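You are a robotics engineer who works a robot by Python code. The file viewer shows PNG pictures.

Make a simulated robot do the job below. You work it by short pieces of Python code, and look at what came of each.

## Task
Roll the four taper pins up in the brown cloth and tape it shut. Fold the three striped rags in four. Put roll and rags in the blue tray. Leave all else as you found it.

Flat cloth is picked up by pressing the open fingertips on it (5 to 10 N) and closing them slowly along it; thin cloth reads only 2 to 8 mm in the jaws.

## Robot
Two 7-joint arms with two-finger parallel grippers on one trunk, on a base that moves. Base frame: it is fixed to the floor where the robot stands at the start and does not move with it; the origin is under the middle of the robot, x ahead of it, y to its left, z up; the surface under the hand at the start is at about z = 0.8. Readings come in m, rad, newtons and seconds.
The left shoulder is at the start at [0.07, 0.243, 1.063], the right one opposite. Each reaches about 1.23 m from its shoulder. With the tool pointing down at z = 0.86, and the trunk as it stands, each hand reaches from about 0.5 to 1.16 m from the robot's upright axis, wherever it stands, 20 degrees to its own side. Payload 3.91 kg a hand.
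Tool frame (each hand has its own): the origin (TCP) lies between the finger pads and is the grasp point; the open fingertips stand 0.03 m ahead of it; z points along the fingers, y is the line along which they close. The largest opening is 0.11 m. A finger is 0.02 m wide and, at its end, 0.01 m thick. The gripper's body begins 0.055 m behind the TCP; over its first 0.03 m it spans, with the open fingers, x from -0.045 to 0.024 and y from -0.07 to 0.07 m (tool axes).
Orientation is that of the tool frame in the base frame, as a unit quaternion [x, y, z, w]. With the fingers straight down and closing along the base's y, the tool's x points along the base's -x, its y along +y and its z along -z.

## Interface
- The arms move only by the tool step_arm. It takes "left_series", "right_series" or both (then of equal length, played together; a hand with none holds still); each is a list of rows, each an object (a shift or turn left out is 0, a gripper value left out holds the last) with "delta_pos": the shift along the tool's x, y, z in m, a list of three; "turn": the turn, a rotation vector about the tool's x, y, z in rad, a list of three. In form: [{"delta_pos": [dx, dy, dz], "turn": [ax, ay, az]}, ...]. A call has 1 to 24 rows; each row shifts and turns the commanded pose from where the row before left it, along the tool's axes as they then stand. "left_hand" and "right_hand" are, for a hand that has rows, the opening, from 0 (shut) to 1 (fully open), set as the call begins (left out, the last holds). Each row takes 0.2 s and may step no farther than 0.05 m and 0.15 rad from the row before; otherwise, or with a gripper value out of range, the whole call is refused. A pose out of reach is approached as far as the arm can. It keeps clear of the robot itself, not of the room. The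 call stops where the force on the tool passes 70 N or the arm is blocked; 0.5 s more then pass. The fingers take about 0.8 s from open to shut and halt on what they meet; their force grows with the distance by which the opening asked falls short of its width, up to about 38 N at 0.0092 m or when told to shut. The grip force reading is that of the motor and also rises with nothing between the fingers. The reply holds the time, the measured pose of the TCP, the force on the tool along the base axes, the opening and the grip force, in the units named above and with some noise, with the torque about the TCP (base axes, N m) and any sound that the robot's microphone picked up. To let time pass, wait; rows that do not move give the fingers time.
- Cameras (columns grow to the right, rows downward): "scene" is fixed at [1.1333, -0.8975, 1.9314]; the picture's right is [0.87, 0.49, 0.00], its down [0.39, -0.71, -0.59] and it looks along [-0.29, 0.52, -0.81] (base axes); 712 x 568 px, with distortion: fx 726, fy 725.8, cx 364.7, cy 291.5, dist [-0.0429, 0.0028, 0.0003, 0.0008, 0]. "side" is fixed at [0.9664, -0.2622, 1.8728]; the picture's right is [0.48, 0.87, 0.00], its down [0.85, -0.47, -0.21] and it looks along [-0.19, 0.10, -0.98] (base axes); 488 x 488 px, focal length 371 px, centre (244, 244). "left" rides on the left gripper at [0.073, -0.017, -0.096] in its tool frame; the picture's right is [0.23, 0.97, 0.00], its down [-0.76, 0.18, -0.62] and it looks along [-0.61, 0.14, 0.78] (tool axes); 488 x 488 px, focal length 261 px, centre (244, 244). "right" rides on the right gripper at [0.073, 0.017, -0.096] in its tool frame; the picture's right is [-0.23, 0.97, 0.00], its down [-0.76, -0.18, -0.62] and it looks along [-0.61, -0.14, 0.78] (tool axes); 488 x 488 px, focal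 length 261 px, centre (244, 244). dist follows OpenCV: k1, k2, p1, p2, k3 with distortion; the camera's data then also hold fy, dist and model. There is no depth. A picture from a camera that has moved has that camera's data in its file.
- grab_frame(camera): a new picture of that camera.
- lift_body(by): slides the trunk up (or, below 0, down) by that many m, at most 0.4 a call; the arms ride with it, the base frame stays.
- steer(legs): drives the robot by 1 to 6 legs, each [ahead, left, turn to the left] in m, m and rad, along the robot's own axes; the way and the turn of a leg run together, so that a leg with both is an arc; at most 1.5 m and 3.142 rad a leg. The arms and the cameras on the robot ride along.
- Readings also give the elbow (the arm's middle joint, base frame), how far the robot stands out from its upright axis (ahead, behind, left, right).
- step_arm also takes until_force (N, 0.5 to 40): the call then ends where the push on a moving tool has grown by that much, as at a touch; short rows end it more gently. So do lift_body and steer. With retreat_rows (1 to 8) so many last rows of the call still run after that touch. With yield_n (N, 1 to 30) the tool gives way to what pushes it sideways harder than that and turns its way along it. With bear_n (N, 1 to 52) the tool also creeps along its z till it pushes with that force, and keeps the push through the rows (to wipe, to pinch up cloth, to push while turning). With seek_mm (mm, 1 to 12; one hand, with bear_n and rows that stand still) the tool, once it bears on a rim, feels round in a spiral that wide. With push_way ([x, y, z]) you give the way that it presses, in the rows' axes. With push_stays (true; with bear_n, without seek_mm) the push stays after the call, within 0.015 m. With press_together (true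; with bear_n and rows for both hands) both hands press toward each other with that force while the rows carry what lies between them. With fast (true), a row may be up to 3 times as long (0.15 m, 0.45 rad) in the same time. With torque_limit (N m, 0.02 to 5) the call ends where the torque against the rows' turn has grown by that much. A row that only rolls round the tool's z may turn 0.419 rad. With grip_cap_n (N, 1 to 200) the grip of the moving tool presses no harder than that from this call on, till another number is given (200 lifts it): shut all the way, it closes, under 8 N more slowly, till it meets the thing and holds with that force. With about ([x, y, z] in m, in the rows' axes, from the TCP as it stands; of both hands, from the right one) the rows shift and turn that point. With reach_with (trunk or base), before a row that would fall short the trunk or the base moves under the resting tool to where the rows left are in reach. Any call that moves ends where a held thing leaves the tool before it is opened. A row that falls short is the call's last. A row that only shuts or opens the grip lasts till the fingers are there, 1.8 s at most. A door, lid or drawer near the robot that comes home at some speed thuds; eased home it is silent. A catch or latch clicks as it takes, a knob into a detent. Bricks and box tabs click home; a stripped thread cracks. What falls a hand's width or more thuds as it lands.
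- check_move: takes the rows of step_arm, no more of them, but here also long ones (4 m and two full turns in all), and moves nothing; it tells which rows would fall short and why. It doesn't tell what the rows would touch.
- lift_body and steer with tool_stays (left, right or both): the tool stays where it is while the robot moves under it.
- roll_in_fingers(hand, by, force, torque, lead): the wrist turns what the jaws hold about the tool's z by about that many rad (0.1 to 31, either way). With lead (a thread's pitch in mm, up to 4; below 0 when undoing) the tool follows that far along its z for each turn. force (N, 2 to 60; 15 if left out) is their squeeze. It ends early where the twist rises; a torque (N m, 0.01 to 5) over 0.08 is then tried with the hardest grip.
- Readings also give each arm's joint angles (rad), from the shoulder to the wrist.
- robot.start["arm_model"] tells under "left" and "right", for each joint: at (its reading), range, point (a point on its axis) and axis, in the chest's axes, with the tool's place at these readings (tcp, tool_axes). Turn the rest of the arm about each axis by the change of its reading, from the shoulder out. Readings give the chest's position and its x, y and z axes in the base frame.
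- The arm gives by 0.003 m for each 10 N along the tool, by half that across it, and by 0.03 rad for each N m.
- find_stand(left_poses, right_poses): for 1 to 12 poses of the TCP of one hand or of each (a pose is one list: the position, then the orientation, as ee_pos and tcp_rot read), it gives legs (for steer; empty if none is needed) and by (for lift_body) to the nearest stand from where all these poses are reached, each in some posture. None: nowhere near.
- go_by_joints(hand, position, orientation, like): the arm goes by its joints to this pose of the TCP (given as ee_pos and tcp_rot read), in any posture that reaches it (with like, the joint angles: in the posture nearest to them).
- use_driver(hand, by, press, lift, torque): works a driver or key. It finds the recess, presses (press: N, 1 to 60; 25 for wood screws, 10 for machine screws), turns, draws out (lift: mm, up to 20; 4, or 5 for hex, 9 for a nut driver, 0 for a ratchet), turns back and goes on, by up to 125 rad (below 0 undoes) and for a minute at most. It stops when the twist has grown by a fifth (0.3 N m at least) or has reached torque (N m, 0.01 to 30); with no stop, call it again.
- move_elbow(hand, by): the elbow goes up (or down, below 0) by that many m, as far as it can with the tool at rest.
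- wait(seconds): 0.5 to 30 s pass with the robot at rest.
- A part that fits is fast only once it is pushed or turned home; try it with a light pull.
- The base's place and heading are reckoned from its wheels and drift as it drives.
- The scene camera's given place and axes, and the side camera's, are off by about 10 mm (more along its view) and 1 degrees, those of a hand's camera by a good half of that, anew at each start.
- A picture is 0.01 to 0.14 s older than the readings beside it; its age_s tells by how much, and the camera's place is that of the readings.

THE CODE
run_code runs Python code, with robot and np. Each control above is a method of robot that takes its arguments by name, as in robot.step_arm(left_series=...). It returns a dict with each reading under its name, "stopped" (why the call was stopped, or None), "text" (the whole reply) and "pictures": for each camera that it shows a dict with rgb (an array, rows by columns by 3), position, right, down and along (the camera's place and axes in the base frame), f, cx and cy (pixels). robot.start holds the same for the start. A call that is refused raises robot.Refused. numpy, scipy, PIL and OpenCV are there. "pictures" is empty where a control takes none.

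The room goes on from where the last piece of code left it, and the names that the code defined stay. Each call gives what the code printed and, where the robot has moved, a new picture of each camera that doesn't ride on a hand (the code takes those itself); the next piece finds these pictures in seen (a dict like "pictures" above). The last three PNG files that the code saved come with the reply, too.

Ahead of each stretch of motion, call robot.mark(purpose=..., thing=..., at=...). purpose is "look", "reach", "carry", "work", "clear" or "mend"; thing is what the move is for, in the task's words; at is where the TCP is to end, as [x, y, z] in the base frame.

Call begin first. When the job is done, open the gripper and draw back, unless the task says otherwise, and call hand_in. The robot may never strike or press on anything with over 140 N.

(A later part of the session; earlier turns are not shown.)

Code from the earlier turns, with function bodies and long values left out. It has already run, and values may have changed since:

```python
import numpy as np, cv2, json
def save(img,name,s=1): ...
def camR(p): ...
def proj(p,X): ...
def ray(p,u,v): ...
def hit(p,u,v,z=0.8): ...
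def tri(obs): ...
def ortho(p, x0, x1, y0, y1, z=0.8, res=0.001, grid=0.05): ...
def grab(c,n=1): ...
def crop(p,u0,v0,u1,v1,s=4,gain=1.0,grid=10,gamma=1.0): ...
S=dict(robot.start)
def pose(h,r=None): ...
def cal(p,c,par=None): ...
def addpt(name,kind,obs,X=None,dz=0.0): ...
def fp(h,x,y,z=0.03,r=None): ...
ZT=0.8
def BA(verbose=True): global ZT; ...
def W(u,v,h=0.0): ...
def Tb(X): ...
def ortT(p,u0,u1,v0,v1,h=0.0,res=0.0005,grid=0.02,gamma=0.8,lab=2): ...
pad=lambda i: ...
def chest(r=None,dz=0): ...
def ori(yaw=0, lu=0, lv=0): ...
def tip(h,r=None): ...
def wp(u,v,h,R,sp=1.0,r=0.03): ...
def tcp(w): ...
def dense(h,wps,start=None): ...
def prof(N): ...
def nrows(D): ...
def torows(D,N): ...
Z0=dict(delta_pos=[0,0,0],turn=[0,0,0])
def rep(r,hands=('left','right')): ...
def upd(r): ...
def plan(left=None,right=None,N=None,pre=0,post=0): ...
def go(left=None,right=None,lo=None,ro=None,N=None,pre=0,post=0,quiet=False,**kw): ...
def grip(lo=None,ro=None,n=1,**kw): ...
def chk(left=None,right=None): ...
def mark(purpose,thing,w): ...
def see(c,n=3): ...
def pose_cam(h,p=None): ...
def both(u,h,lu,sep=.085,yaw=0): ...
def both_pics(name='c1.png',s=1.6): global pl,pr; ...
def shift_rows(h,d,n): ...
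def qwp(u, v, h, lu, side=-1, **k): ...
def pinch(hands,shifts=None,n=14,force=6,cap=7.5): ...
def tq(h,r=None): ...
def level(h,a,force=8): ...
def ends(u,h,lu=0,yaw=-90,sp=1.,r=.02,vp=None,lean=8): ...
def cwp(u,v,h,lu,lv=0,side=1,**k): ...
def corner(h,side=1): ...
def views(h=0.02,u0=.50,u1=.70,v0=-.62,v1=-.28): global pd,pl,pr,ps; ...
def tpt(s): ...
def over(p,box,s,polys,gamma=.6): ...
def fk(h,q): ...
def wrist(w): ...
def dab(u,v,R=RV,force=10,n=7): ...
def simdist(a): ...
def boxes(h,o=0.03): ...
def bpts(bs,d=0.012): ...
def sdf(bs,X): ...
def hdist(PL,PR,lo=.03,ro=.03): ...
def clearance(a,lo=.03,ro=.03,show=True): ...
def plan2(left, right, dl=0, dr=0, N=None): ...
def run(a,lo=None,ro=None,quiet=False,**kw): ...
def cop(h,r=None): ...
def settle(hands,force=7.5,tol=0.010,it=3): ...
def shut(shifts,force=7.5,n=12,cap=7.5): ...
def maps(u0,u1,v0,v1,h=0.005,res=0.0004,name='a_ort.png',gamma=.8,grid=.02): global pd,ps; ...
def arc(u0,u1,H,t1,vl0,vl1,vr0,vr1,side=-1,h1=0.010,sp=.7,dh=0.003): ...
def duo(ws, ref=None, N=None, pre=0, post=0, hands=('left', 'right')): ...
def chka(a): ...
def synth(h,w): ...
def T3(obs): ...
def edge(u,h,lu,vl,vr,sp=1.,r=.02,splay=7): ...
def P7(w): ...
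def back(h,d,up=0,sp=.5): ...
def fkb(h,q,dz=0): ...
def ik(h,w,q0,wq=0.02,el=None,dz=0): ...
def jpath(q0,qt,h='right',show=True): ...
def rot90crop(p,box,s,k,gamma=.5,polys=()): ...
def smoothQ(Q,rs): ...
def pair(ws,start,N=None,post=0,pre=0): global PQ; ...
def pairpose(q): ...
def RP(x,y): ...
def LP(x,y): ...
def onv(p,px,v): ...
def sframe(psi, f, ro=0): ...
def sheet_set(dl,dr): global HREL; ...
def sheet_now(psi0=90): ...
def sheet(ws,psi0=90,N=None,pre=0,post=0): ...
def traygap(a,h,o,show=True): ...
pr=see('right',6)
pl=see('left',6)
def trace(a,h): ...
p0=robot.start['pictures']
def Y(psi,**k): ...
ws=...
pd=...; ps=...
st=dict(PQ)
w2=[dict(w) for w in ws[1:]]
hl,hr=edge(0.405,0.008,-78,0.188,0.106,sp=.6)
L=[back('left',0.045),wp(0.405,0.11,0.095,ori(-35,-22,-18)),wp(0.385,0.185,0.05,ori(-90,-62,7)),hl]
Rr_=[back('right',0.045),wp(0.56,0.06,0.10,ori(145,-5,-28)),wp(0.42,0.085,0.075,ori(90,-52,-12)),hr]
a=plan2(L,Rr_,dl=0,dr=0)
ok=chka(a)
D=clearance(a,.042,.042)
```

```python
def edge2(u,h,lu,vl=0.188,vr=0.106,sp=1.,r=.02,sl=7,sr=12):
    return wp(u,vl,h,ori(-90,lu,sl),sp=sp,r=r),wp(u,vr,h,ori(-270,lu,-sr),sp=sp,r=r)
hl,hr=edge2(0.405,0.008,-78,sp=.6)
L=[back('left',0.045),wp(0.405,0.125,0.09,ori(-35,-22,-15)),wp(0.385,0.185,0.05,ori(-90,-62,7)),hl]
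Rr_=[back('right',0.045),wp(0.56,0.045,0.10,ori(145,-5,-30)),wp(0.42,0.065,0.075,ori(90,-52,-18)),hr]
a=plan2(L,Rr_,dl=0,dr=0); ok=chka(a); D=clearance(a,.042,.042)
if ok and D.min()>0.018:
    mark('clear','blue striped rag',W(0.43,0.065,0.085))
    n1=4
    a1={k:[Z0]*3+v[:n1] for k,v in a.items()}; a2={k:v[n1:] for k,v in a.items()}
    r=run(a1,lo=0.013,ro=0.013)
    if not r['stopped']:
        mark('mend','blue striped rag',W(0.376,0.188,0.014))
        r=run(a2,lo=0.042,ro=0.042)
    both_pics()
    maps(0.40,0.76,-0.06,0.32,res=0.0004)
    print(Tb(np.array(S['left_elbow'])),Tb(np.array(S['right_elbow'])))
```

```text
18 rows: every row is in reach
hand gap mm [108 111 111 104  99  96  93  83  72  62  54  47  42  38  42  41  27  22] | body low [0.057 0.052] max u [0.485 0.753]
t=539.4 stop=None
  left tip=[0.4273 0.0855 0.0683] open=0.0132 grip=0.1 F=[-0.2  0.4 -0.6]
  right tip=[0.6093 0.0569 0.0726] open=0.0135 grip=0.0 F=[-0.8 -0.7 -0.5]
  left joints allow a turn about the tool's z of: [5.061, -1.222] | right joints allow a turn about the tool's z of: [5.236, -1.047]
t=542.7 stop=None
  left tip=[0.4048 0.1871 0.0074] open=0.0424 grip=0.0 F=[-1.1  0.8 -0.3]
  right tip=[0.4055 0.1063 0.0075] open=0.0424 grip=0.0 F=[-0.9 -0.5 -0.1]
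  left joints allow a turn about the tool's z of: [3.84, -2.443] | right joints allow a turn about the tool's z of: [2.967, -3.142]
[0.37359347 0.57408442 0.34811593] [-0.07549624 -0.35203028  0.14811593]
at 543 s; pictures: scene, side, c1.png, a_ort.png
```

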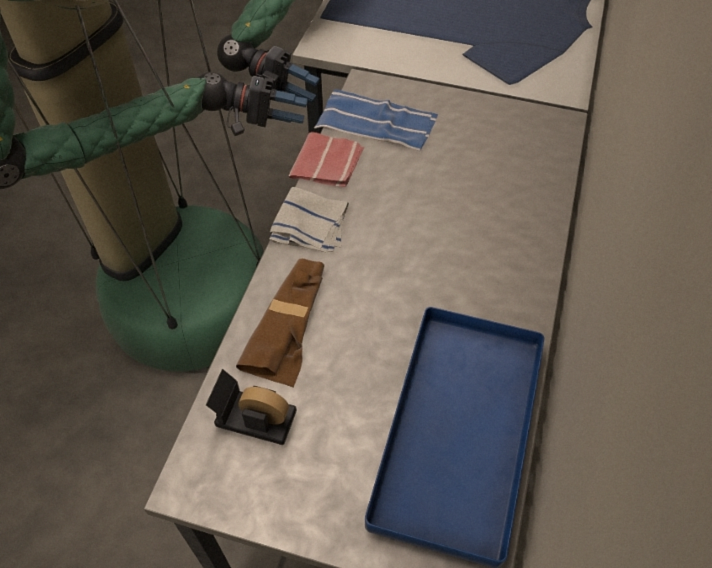

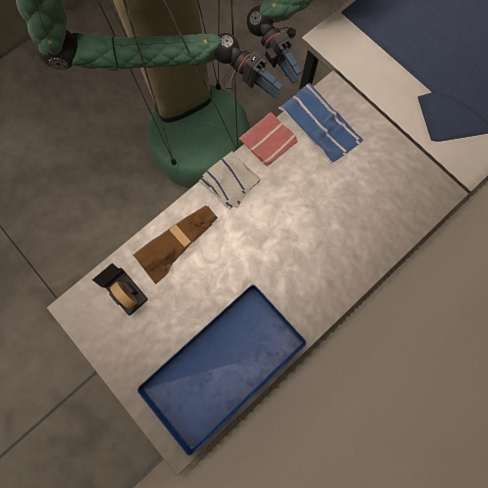

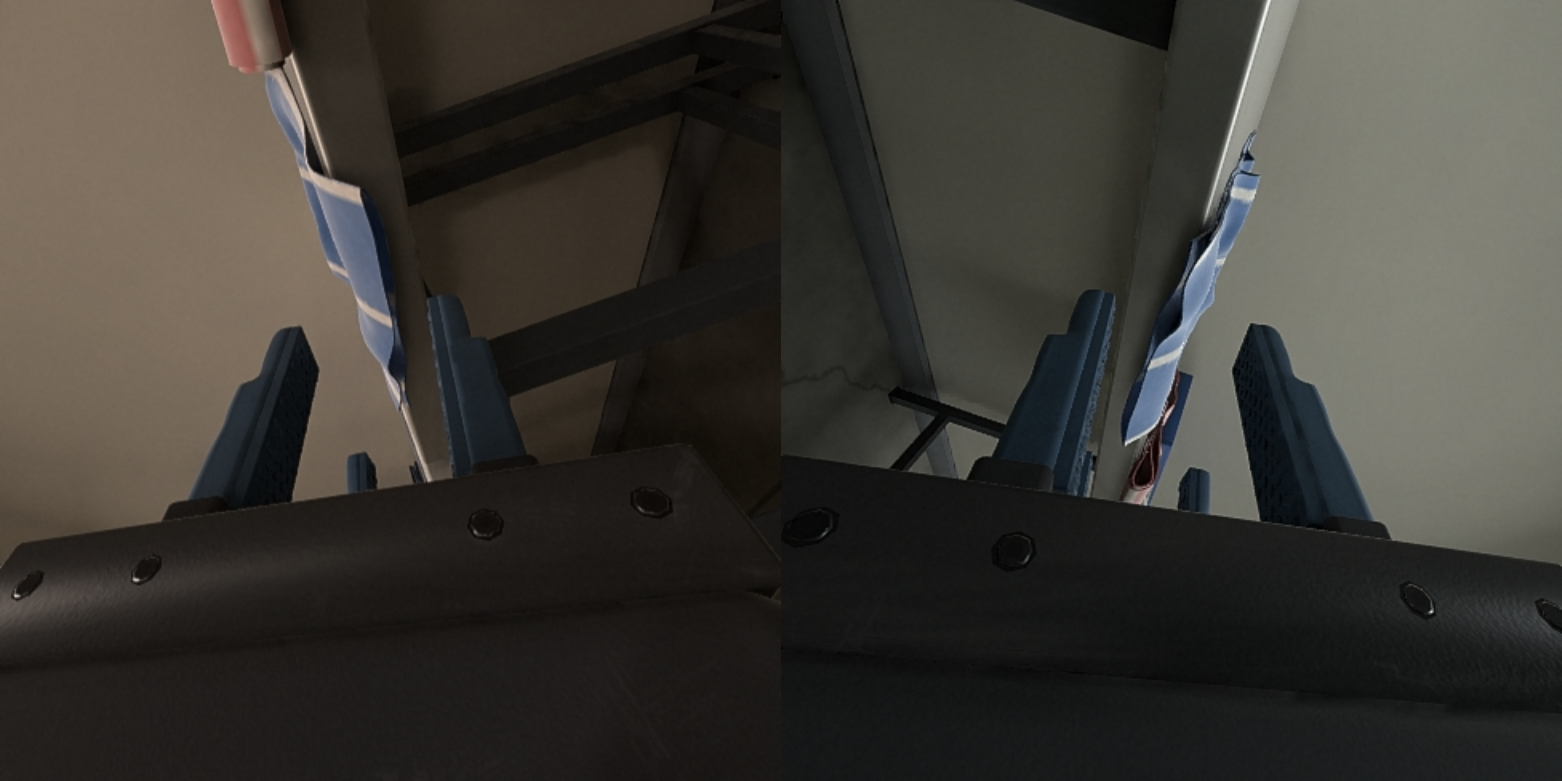

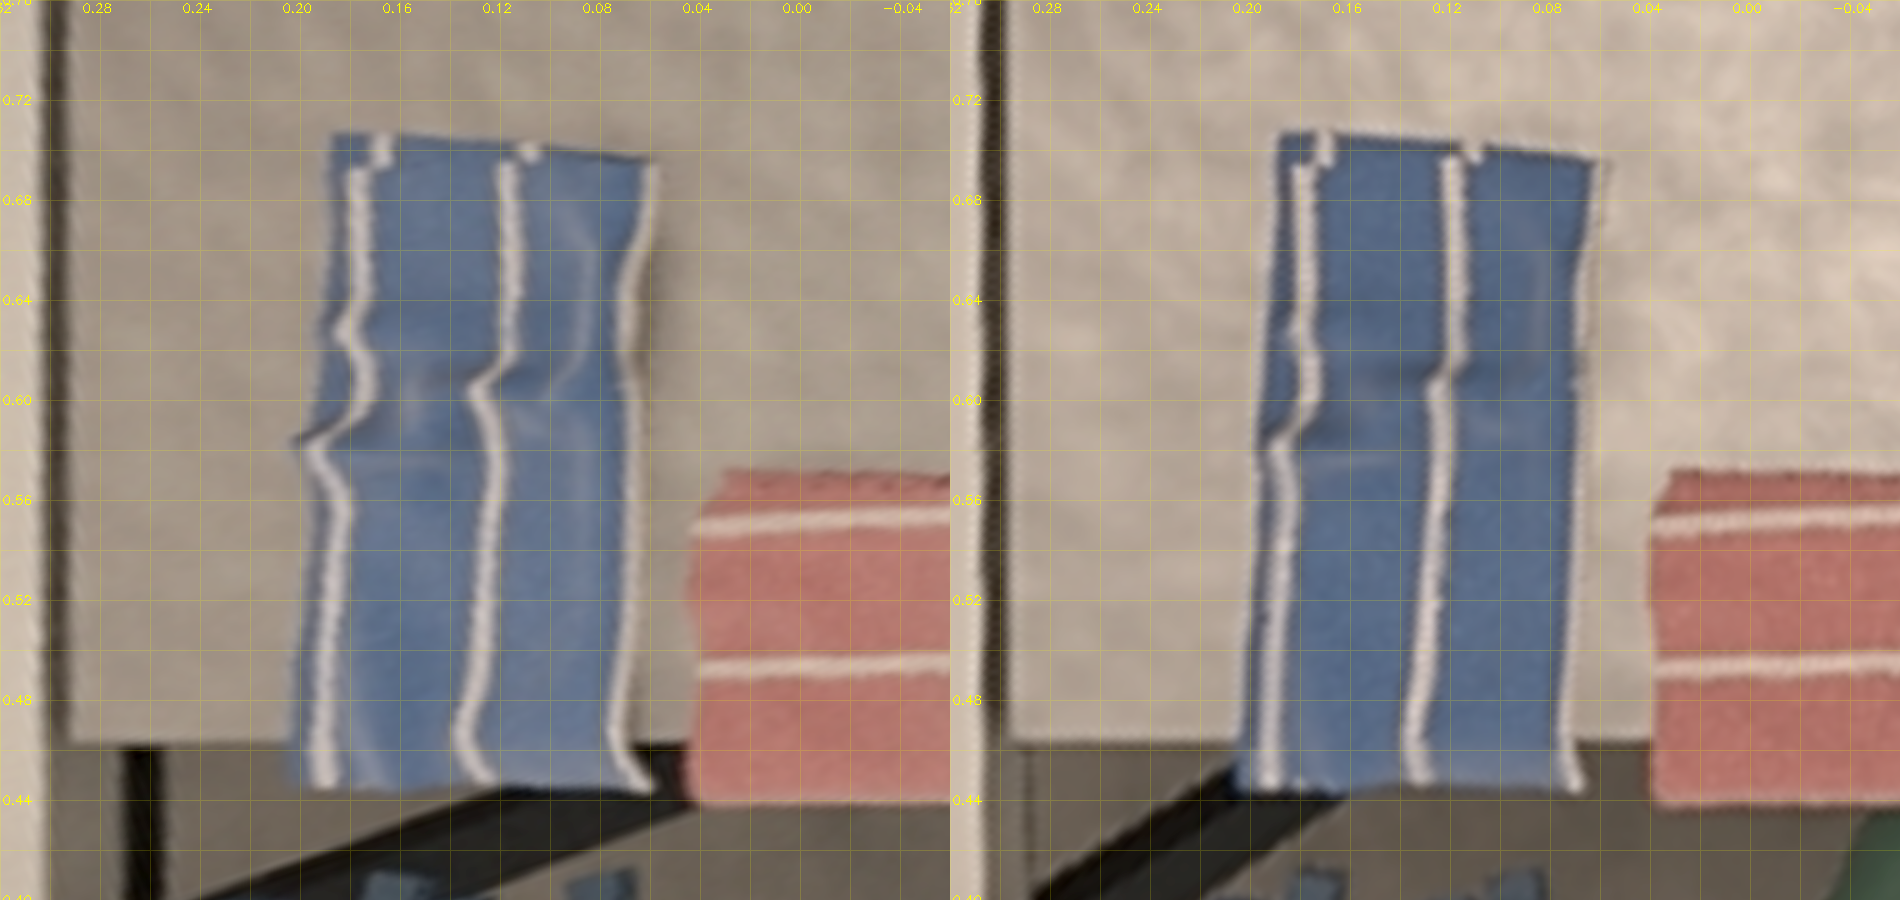

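```python
save(np.hstack([crop(pr,150,90,300,280,s=5,gamma=.5),crop(pl,180,70,330,290,s=5,gamma=.5)[:950]]),'c1.png')
print('crease end',T3([(pr,224.5,117.5),(pl,215,277)]))
print('stripe end',T3([(pr,243,202),(pl,234,227)]))
print('free corner',onv(pl,(299,110),0.205),onv(pl,(287,107),0.205))
```

```text
crease end (array([ 0.4428,  0.0743, -0.0055]), array([0.0002, 0.0002]))
stripe end (array([ 0.4456,  0.1381, -0.0014]), array([0.0003, 0.0003]))
free corner [0.5343 0.205  0.0175] [0.5317 0.205  0.0074]
at 543 s; pictures: c1.png
```

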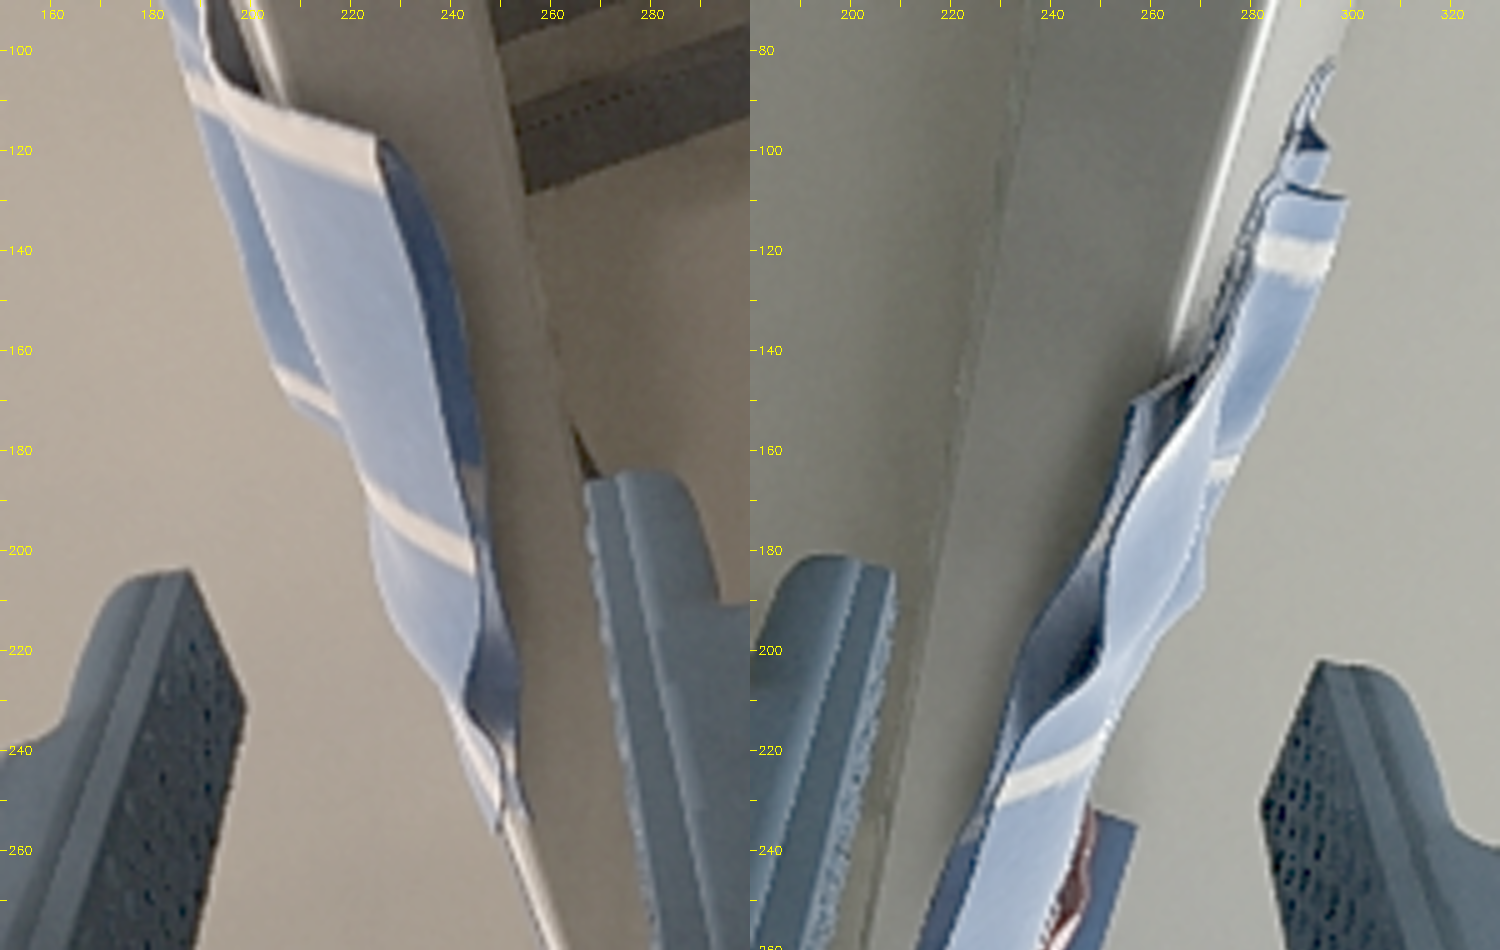

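```python
e1=edge2(0.432,0.001,-78,vl=0.187,vr=0.104,sp=.3,r=.008); e2=edge2(0.459,-0.001,-78,vl=0.187,vr=0.104,sp=.2)
a=plan([e1[0],e2[0]],[e1[1],e2[1]]); ok=chka(a); D=clearance(a,.042,.042)
if ok and D.min()>0.015:
    mark('mend','blue striped rag',W(0.43,0.187,0.006))
    r=run(a)
    if not r['stopped']:
        e3=edge2(0.459,0.007,-78,vl=0.187,vr=0.104,sp=.2)
        a=plan([e3[0]],[e3[1]],N=4,post=3)
        r=run(a,lo=0,ro=0)
    both_pics()
```

```text
6 rows: every row is in reach
hand gap mm [20 22 22 22 23 23] | body low [9. 9.] max u [0.394 0.397]
t=544.3 stop=None
  left tip=[ 0.4591  0.1868 -0.0007] open=0.0424 grip=0.1 F=[-1.2  0.9 -0.1]
  right tip=[ 0.4596  0.1044 -0.0012] open=0.0424 grip=0.0 F=[-1.  -0.5 -0.5]
  left joints allow a turn about the tool's z of: [3.84, -2.443] | right joints allow a turn about the tool's z of: [2.967, -3.142]
t=545.8 stop=None
  left tip=[0.4588 0.1875 0.0073] open=0.0027 grip=37.7 F=[-1.   1.5 -0.2]
  right tip=[0.4584 0.1044 0.0071] open=0.0027 grip=38.3 F=[-0.7 -0.5 -0.6]
  left joints allow a turn about the tool's z of: [3.84, -2.443] | right joints allow a turn about the tool's z of: [2.967, -3.142]
at 546 s; pictures: scene, side, c1.png
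```

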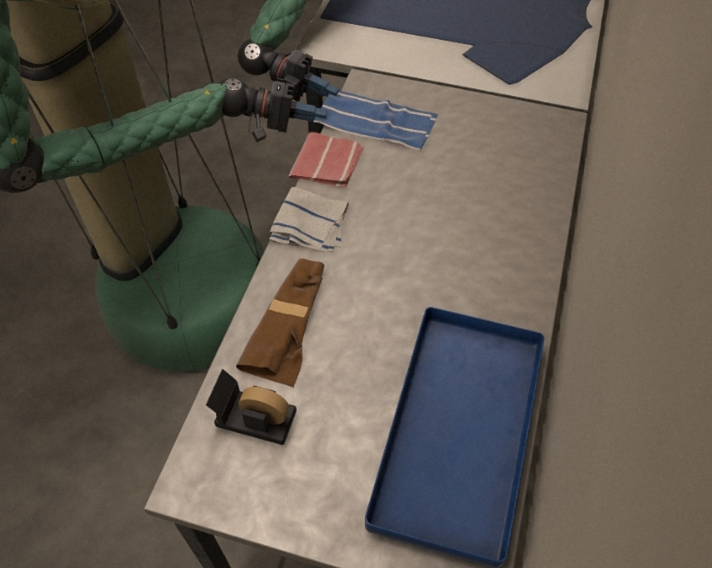

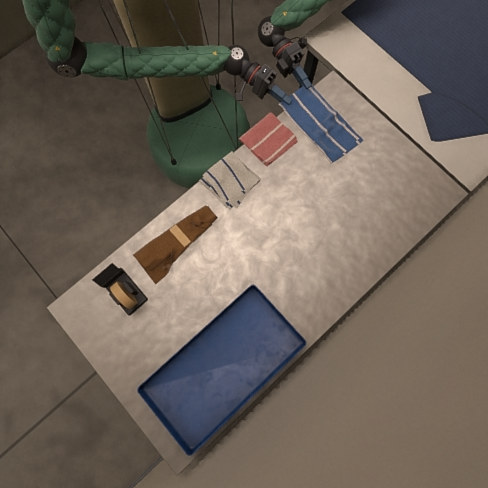

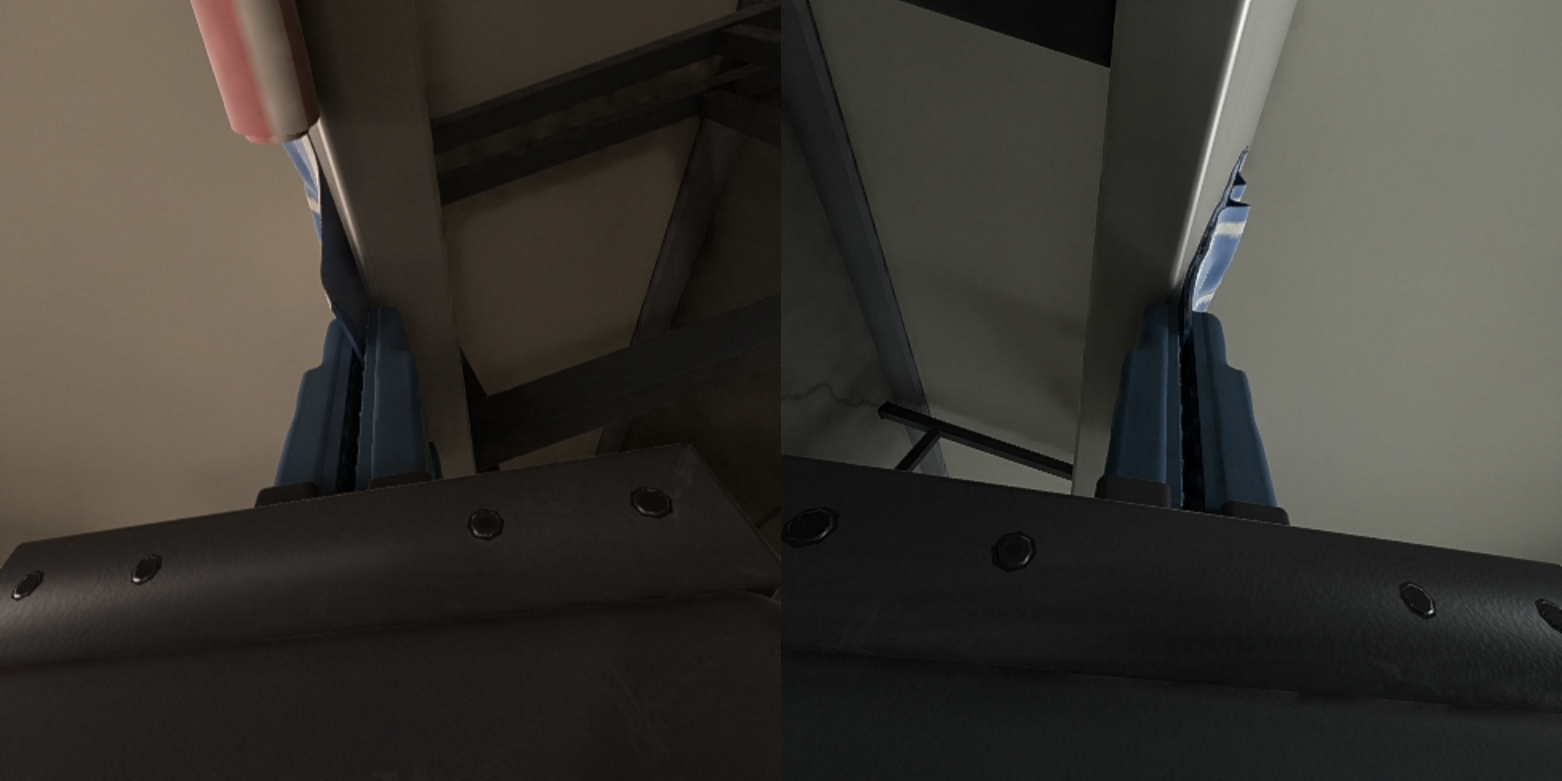

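```python
a=duo([dict(u=0.452,h=0.06,lu=22,sp=.45,r=.02),dict(u=0.447,v=0.147,h=0.164,lu=78,sp=.45)])
ok=chka(a); D=clearance(a,.003,.003)
if ok and D.min()>0.015:
    mark('mend','blue striped rag',W(0.447,0.188,0.194))
    r=run(a)
    both_pics()
    maps(0.40,0.70,-0.02,0.30,res=0.0004)
```

```text
11 rows: every row is in reach
hand gap mm [23 23 23 23 23 23 23 23 23 23 23] | body low [0.205 0.202] max u [0.517 0.517]
t=548.5 stop=None
  left tip=[0.4475 0.1883 0.1635] open=0.0027 grip=37.9 F=[-0.2  0.2 -0.7]
  right tip=[0.447  0.1051 0.1649] open=0.0027 grip=38.1 F=[-1.1  0.5 -0.2]
  left joints allow a turn about the tool's z of: [3.142, -3.142] | right joints allow a turn about the tool's z of: [3.84, -3.84]
at 551 s; pictures: scene, side, c1.png, a_ort.png
```

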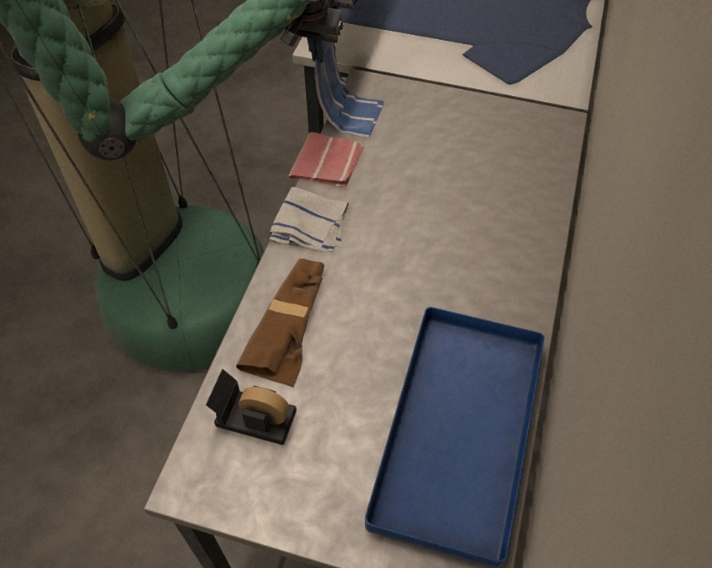

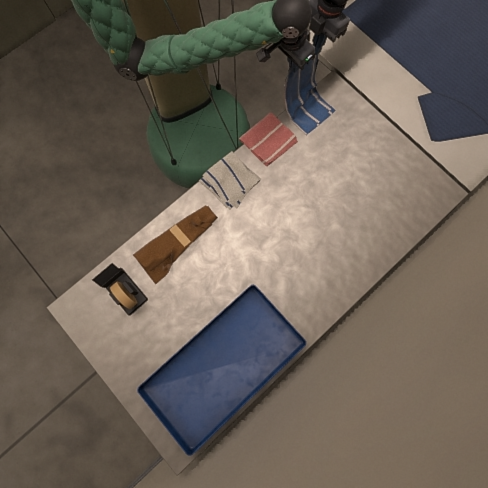

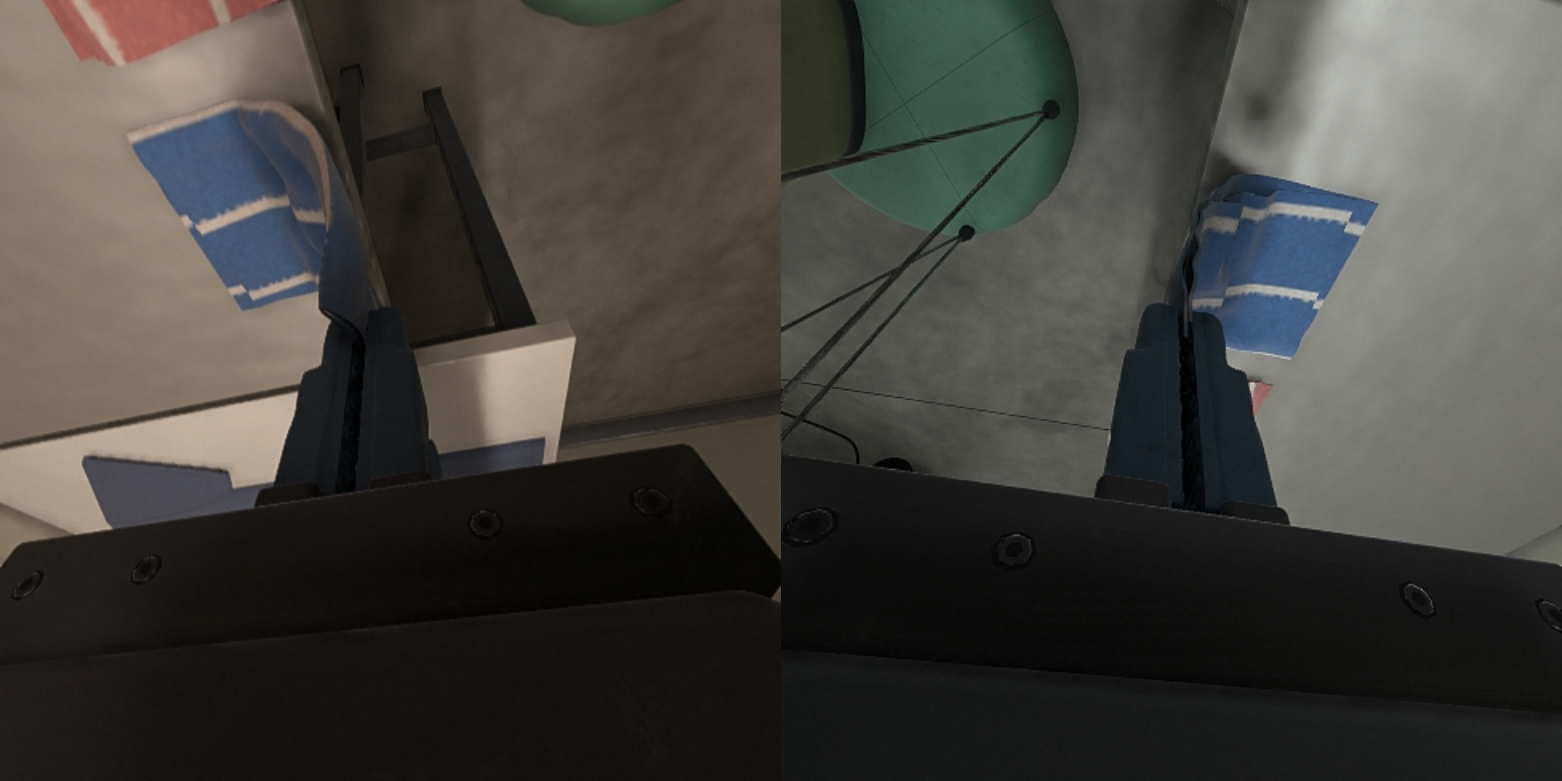

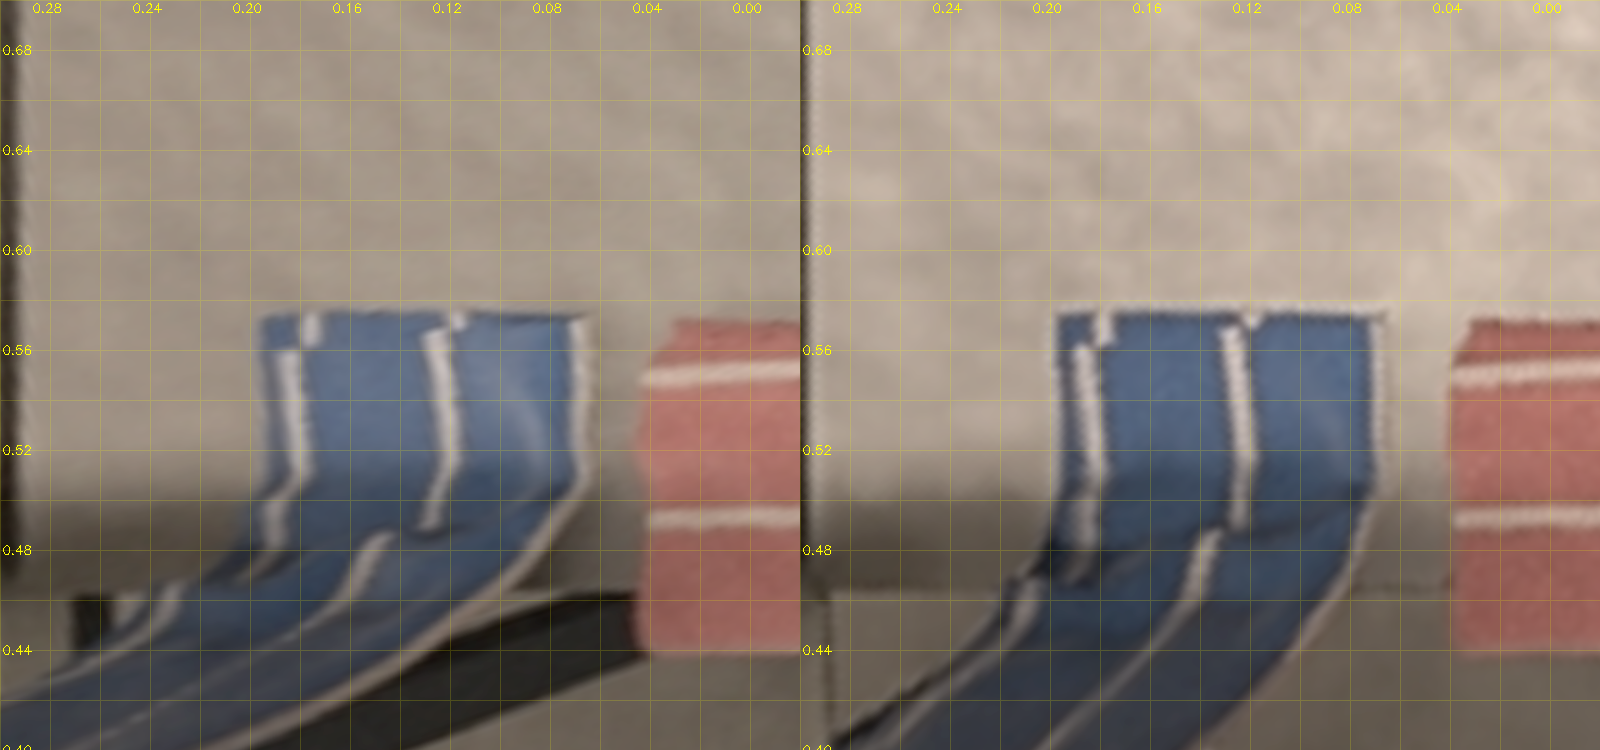

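```python
a=duo([dict(u=0.446,h=0.171,sp=.2,r=.002),dict(u=0.446,v=0.143,h=0.116,sp=.3,r=.02),dict(u=0.500,v=0.140,h=0.077,lu=33,sp=.35,r=.02),dict(u=0.528,v=0.139,h=0.047,lu=42,sp=.3,r=.012),dict(u=0.540,v=0.139,h=0.022,lu=48,sp=.25)])
ok=chka(a); D=clearance(a,.003,.003)
if ok and D.min()>0.015:
    mark('mend','blue striped rag',W(0.562,0.18,0.042))
    r=run(a)
    both_pics()
    maps(0.40,0.70,-0.02,0.30,res=0.0004)
```

```text
17 rows: every row is in reach
hand gap mm [24 24 24 24 24 24 24 24 24 24 24 24 24 24 24 24 24] | body low [0.025 0.022] max u [0.773 0.776]
t=554.8 stop=None
  left tip=[0.5384 0.1807 0.0212] open=0.0027 grip=38.4 F=[-0.4  0.5 -0.5]
  right tip=[0.5415 0.0978 0.0225] open=0.0027 grip=37.8 F=[-0.6 -0.1  0.2]
  left joints allow a turn about the tool's z of: [2.269, -4.014] | right joints allow a turn about the tool's z of: [3.491, -2.269]
at 555 s; pictures: scene, side, c1.png, a_ort.png
```

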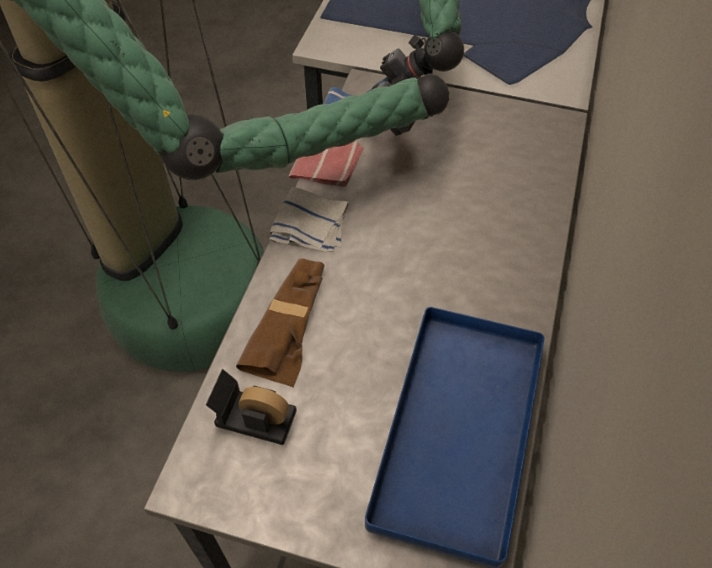

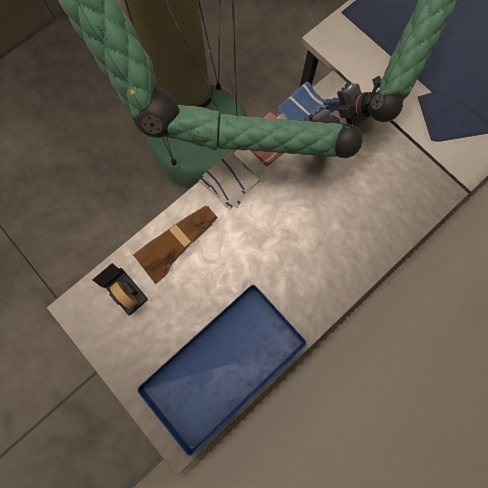

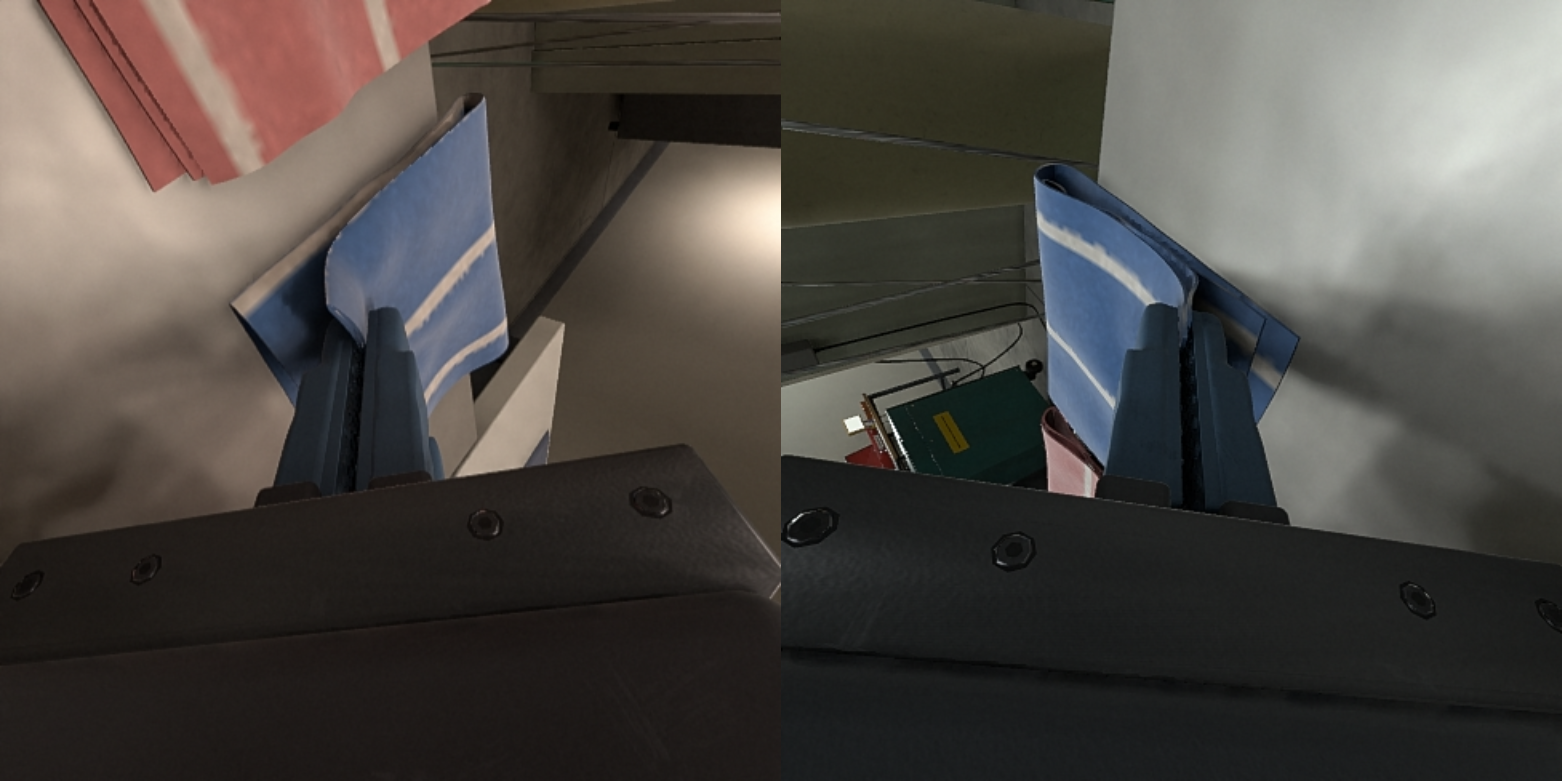

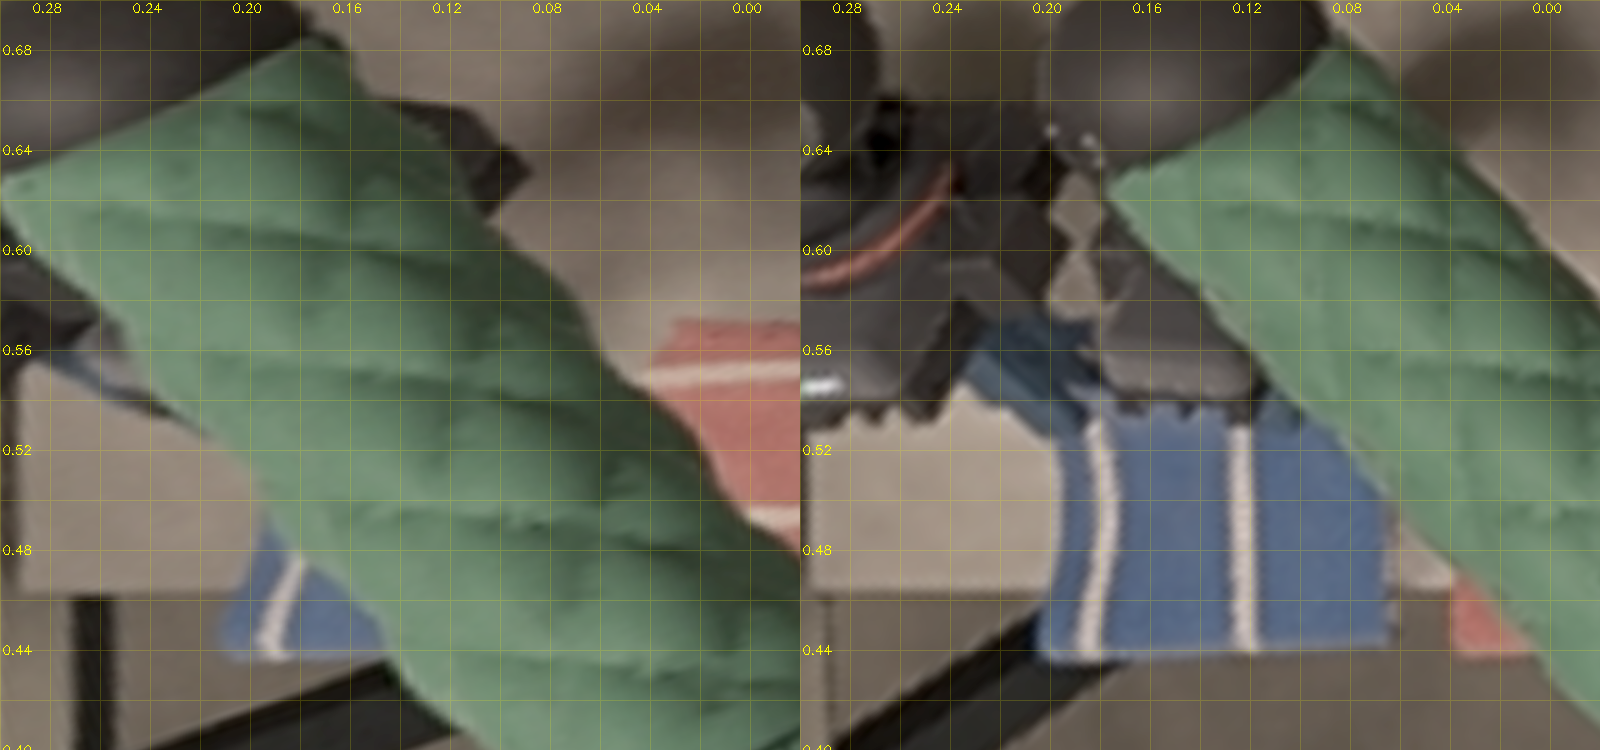

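```python
print('lower corners',Tb(hit(pl,324.4,210,ZT+.004)).round(4),Tb(hit(pr,144,190,ZT+.006)).round(4))
print({k:v for k,v in S.items() if k not in('pictures','text') and ('stand' in k or 'base' in k or 'chest' in k or 'out' in k)})
print(list(S.keys()))
save(np.hstack([ortT(ps,-0.8,0.7,-1.5,0.5,h=-ZT,res=.0025,grid=.1,gamma=.6),ortT(pd,-0.8,0.7,-1.5,0.5,h=-ZT,res=.0025,grid=.1,gamma=.6)]),'a_ort.png')
save(np.hstack([p0['right']['rgb'],p0['left']['rgb']]),'c1.png',1.5)
```

```text
lower corners [0.5675 0.1978 0.004 ] [0.5708 0.0659 0.006 ]
{'stands out': [0.74, 0.27, 0.75, 0.32], 'chest position': [0.0129, 0.0062, 1.4705], 'chest axes': [[1.0, 0.0001, -0.0088], [-0.0001, 1.0, -0.0042], [0.0088, 0.0042, 1.0]], "left joints allow a turn about the tool's z of": [2.269, -4.014], "right joints allow a turn about the tool's z of": [3.491, -2.269]}
['stopped', 'text', 'time', 'left_ee_pos', 'left_tcp_rot', 'left_ft_force', 'left_ft_torque', 'left_opening', 'left_finger_force', 'left_joint angles', 'left_elbow', 'right_ee_pos', 'right_tcp_rot', 'right_ft_force', 'right_ft_torque', 'right_opening', 'right_finger_force', 'right_joint angles', 'right_elbow', 'trunk travel left (down, up)', 'robot x, y, heading', 'stands out', 'chest position', 'chest axes', 'pictures', 'arm_model', "left joints allow a turn about the tool's z of", "right joints allow a turn about the tool's z of", 'left_mean force', 'right_mean force', 'stopped in row 4 (left hand)']
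at 555 s; pictures: a_ort.png, c1.png
```

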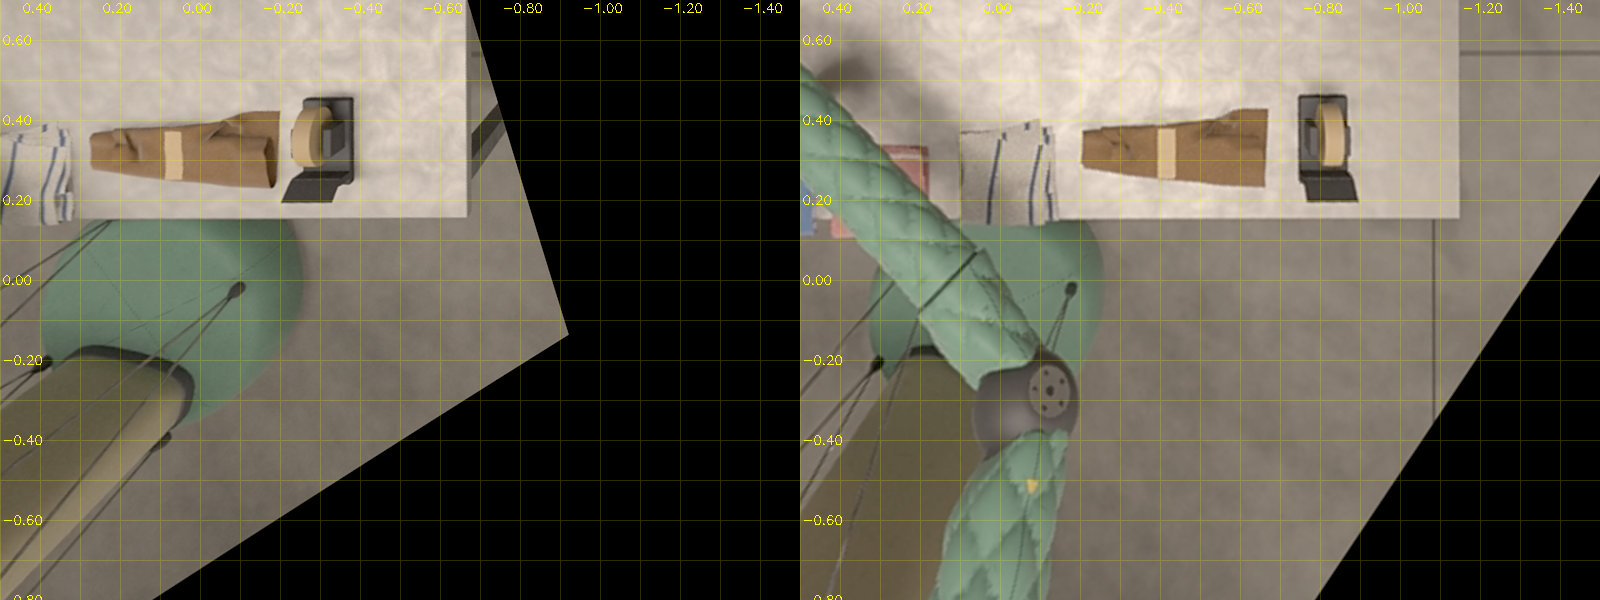

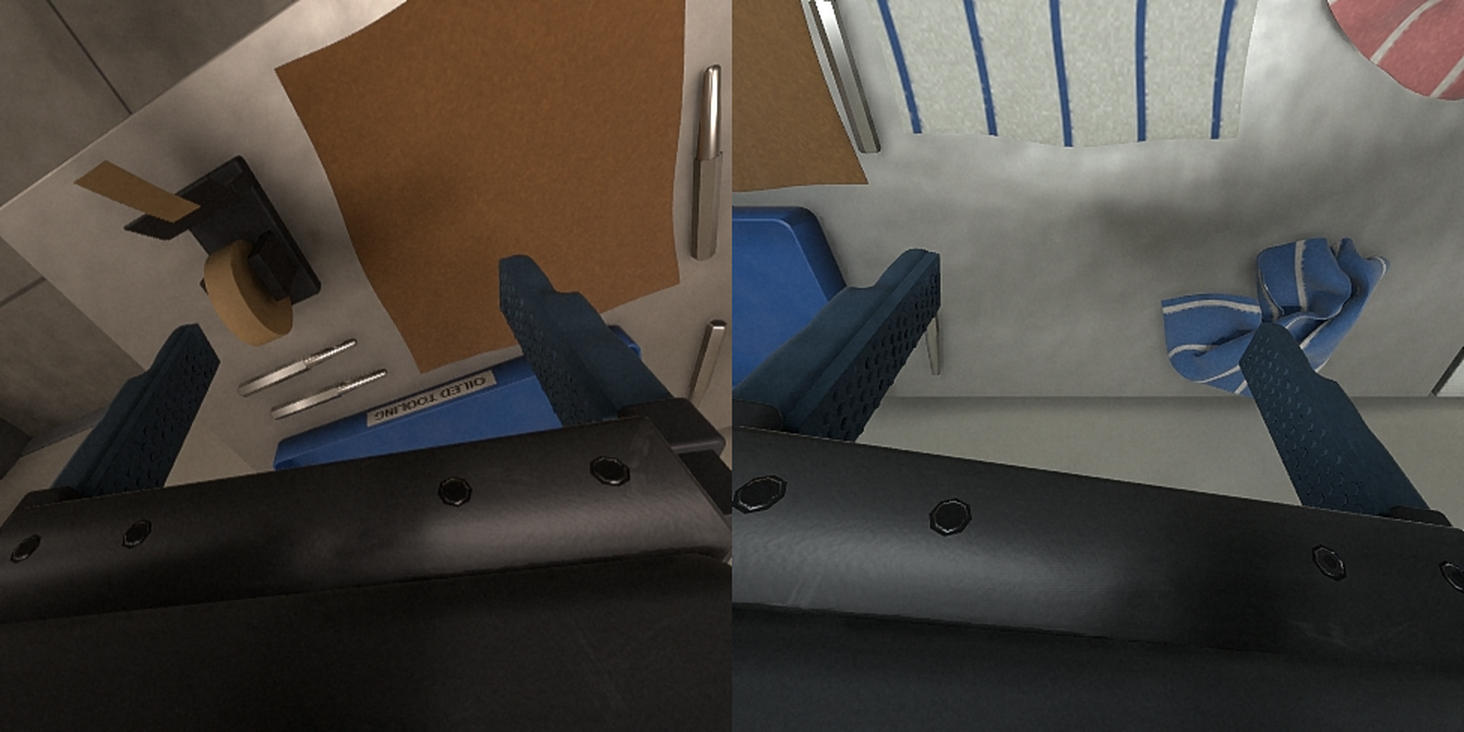

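```python
L=[back('left',0.045),wp(0.56,0.22,0.125,ori(-90,18,7)),wp(0.42,0.33,0.12,ori(-90,-32,3)),wp(0.295,0.41,0.10,ori(-90,-58,0))]
Rr_=[back('right',0.045),wp(0.59,0.04,0.135,ori(90,25,-12)),wp(0.46,-0.31,0.17,ori(90,0,-8))]
a=plan2(L,Rr_); ok=chka(a); D=clearance(a,.013,.013)
print(trace(a,'left').round(3)[::2]); print(trace(a,'right').round(3)[::2])
if ok and D.min()>0.018:
    mark('clear','blue striped rag',W(0.27,0.41,0.116))
    a1={k:[Z0]*3+v for k,v in a.items()}
    r=run(a1,lo=0.012,ro=0.012)
    maps(0.40,0.70,-0.36,0.26,res=0.0006)
    both_pics()
```

```text
17 rows: every row is in reach
hand gap mm [ 27  33  45  67  90 115 155 205 255 304 354 404 455 512 571 631 658] | body low [0.032 0.029] max u [0.798 0.807]
[[0.547 0.182 0.029]
 [0.57  0.191 0.061]
 [0.564 0.208 0.1  ]
 [0.545 0.232 0.123]
 [0.502 0.265 0.123]
 [0.459 0.299 0.121]
 [0.414 0.334 0.119]
 [0.345 0.378 0.108]
 [0.295 0.41  0.1  ]]
[[ 0.549  0.096  0.029]
 [ 0.574  0.086  0.056]
 [ 0.584  0.059  0.103]
 [ 0.581  0.016  0.137]
 [ 0.555 -0.053  0.144]
 [ 0.53  -0.122  0.151]
 [ 0.504 -0.191  0.158]
 [ 0.479 -0.26   0.165]
 [ 0.46  -0.31   0.17 ]]
t=560.0 stop=None
  left tip=[0.296  0.4099 0.1   ] open=0.0127 grip=0.0 F=[-0.7  1.1 -0.6]
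  right tip=[ 0.4611 -0.3103  0.1674] open=0.0127 grip=0.1 F=[-1.1  0.2 -0.1]
  left joints allow a turn about the tool's z of: [3.84, -2.094] | right joints allow a turn about the tool's z of: [4.189, -2.443]
at 560 s; pictures: scene, side, c1.png
```

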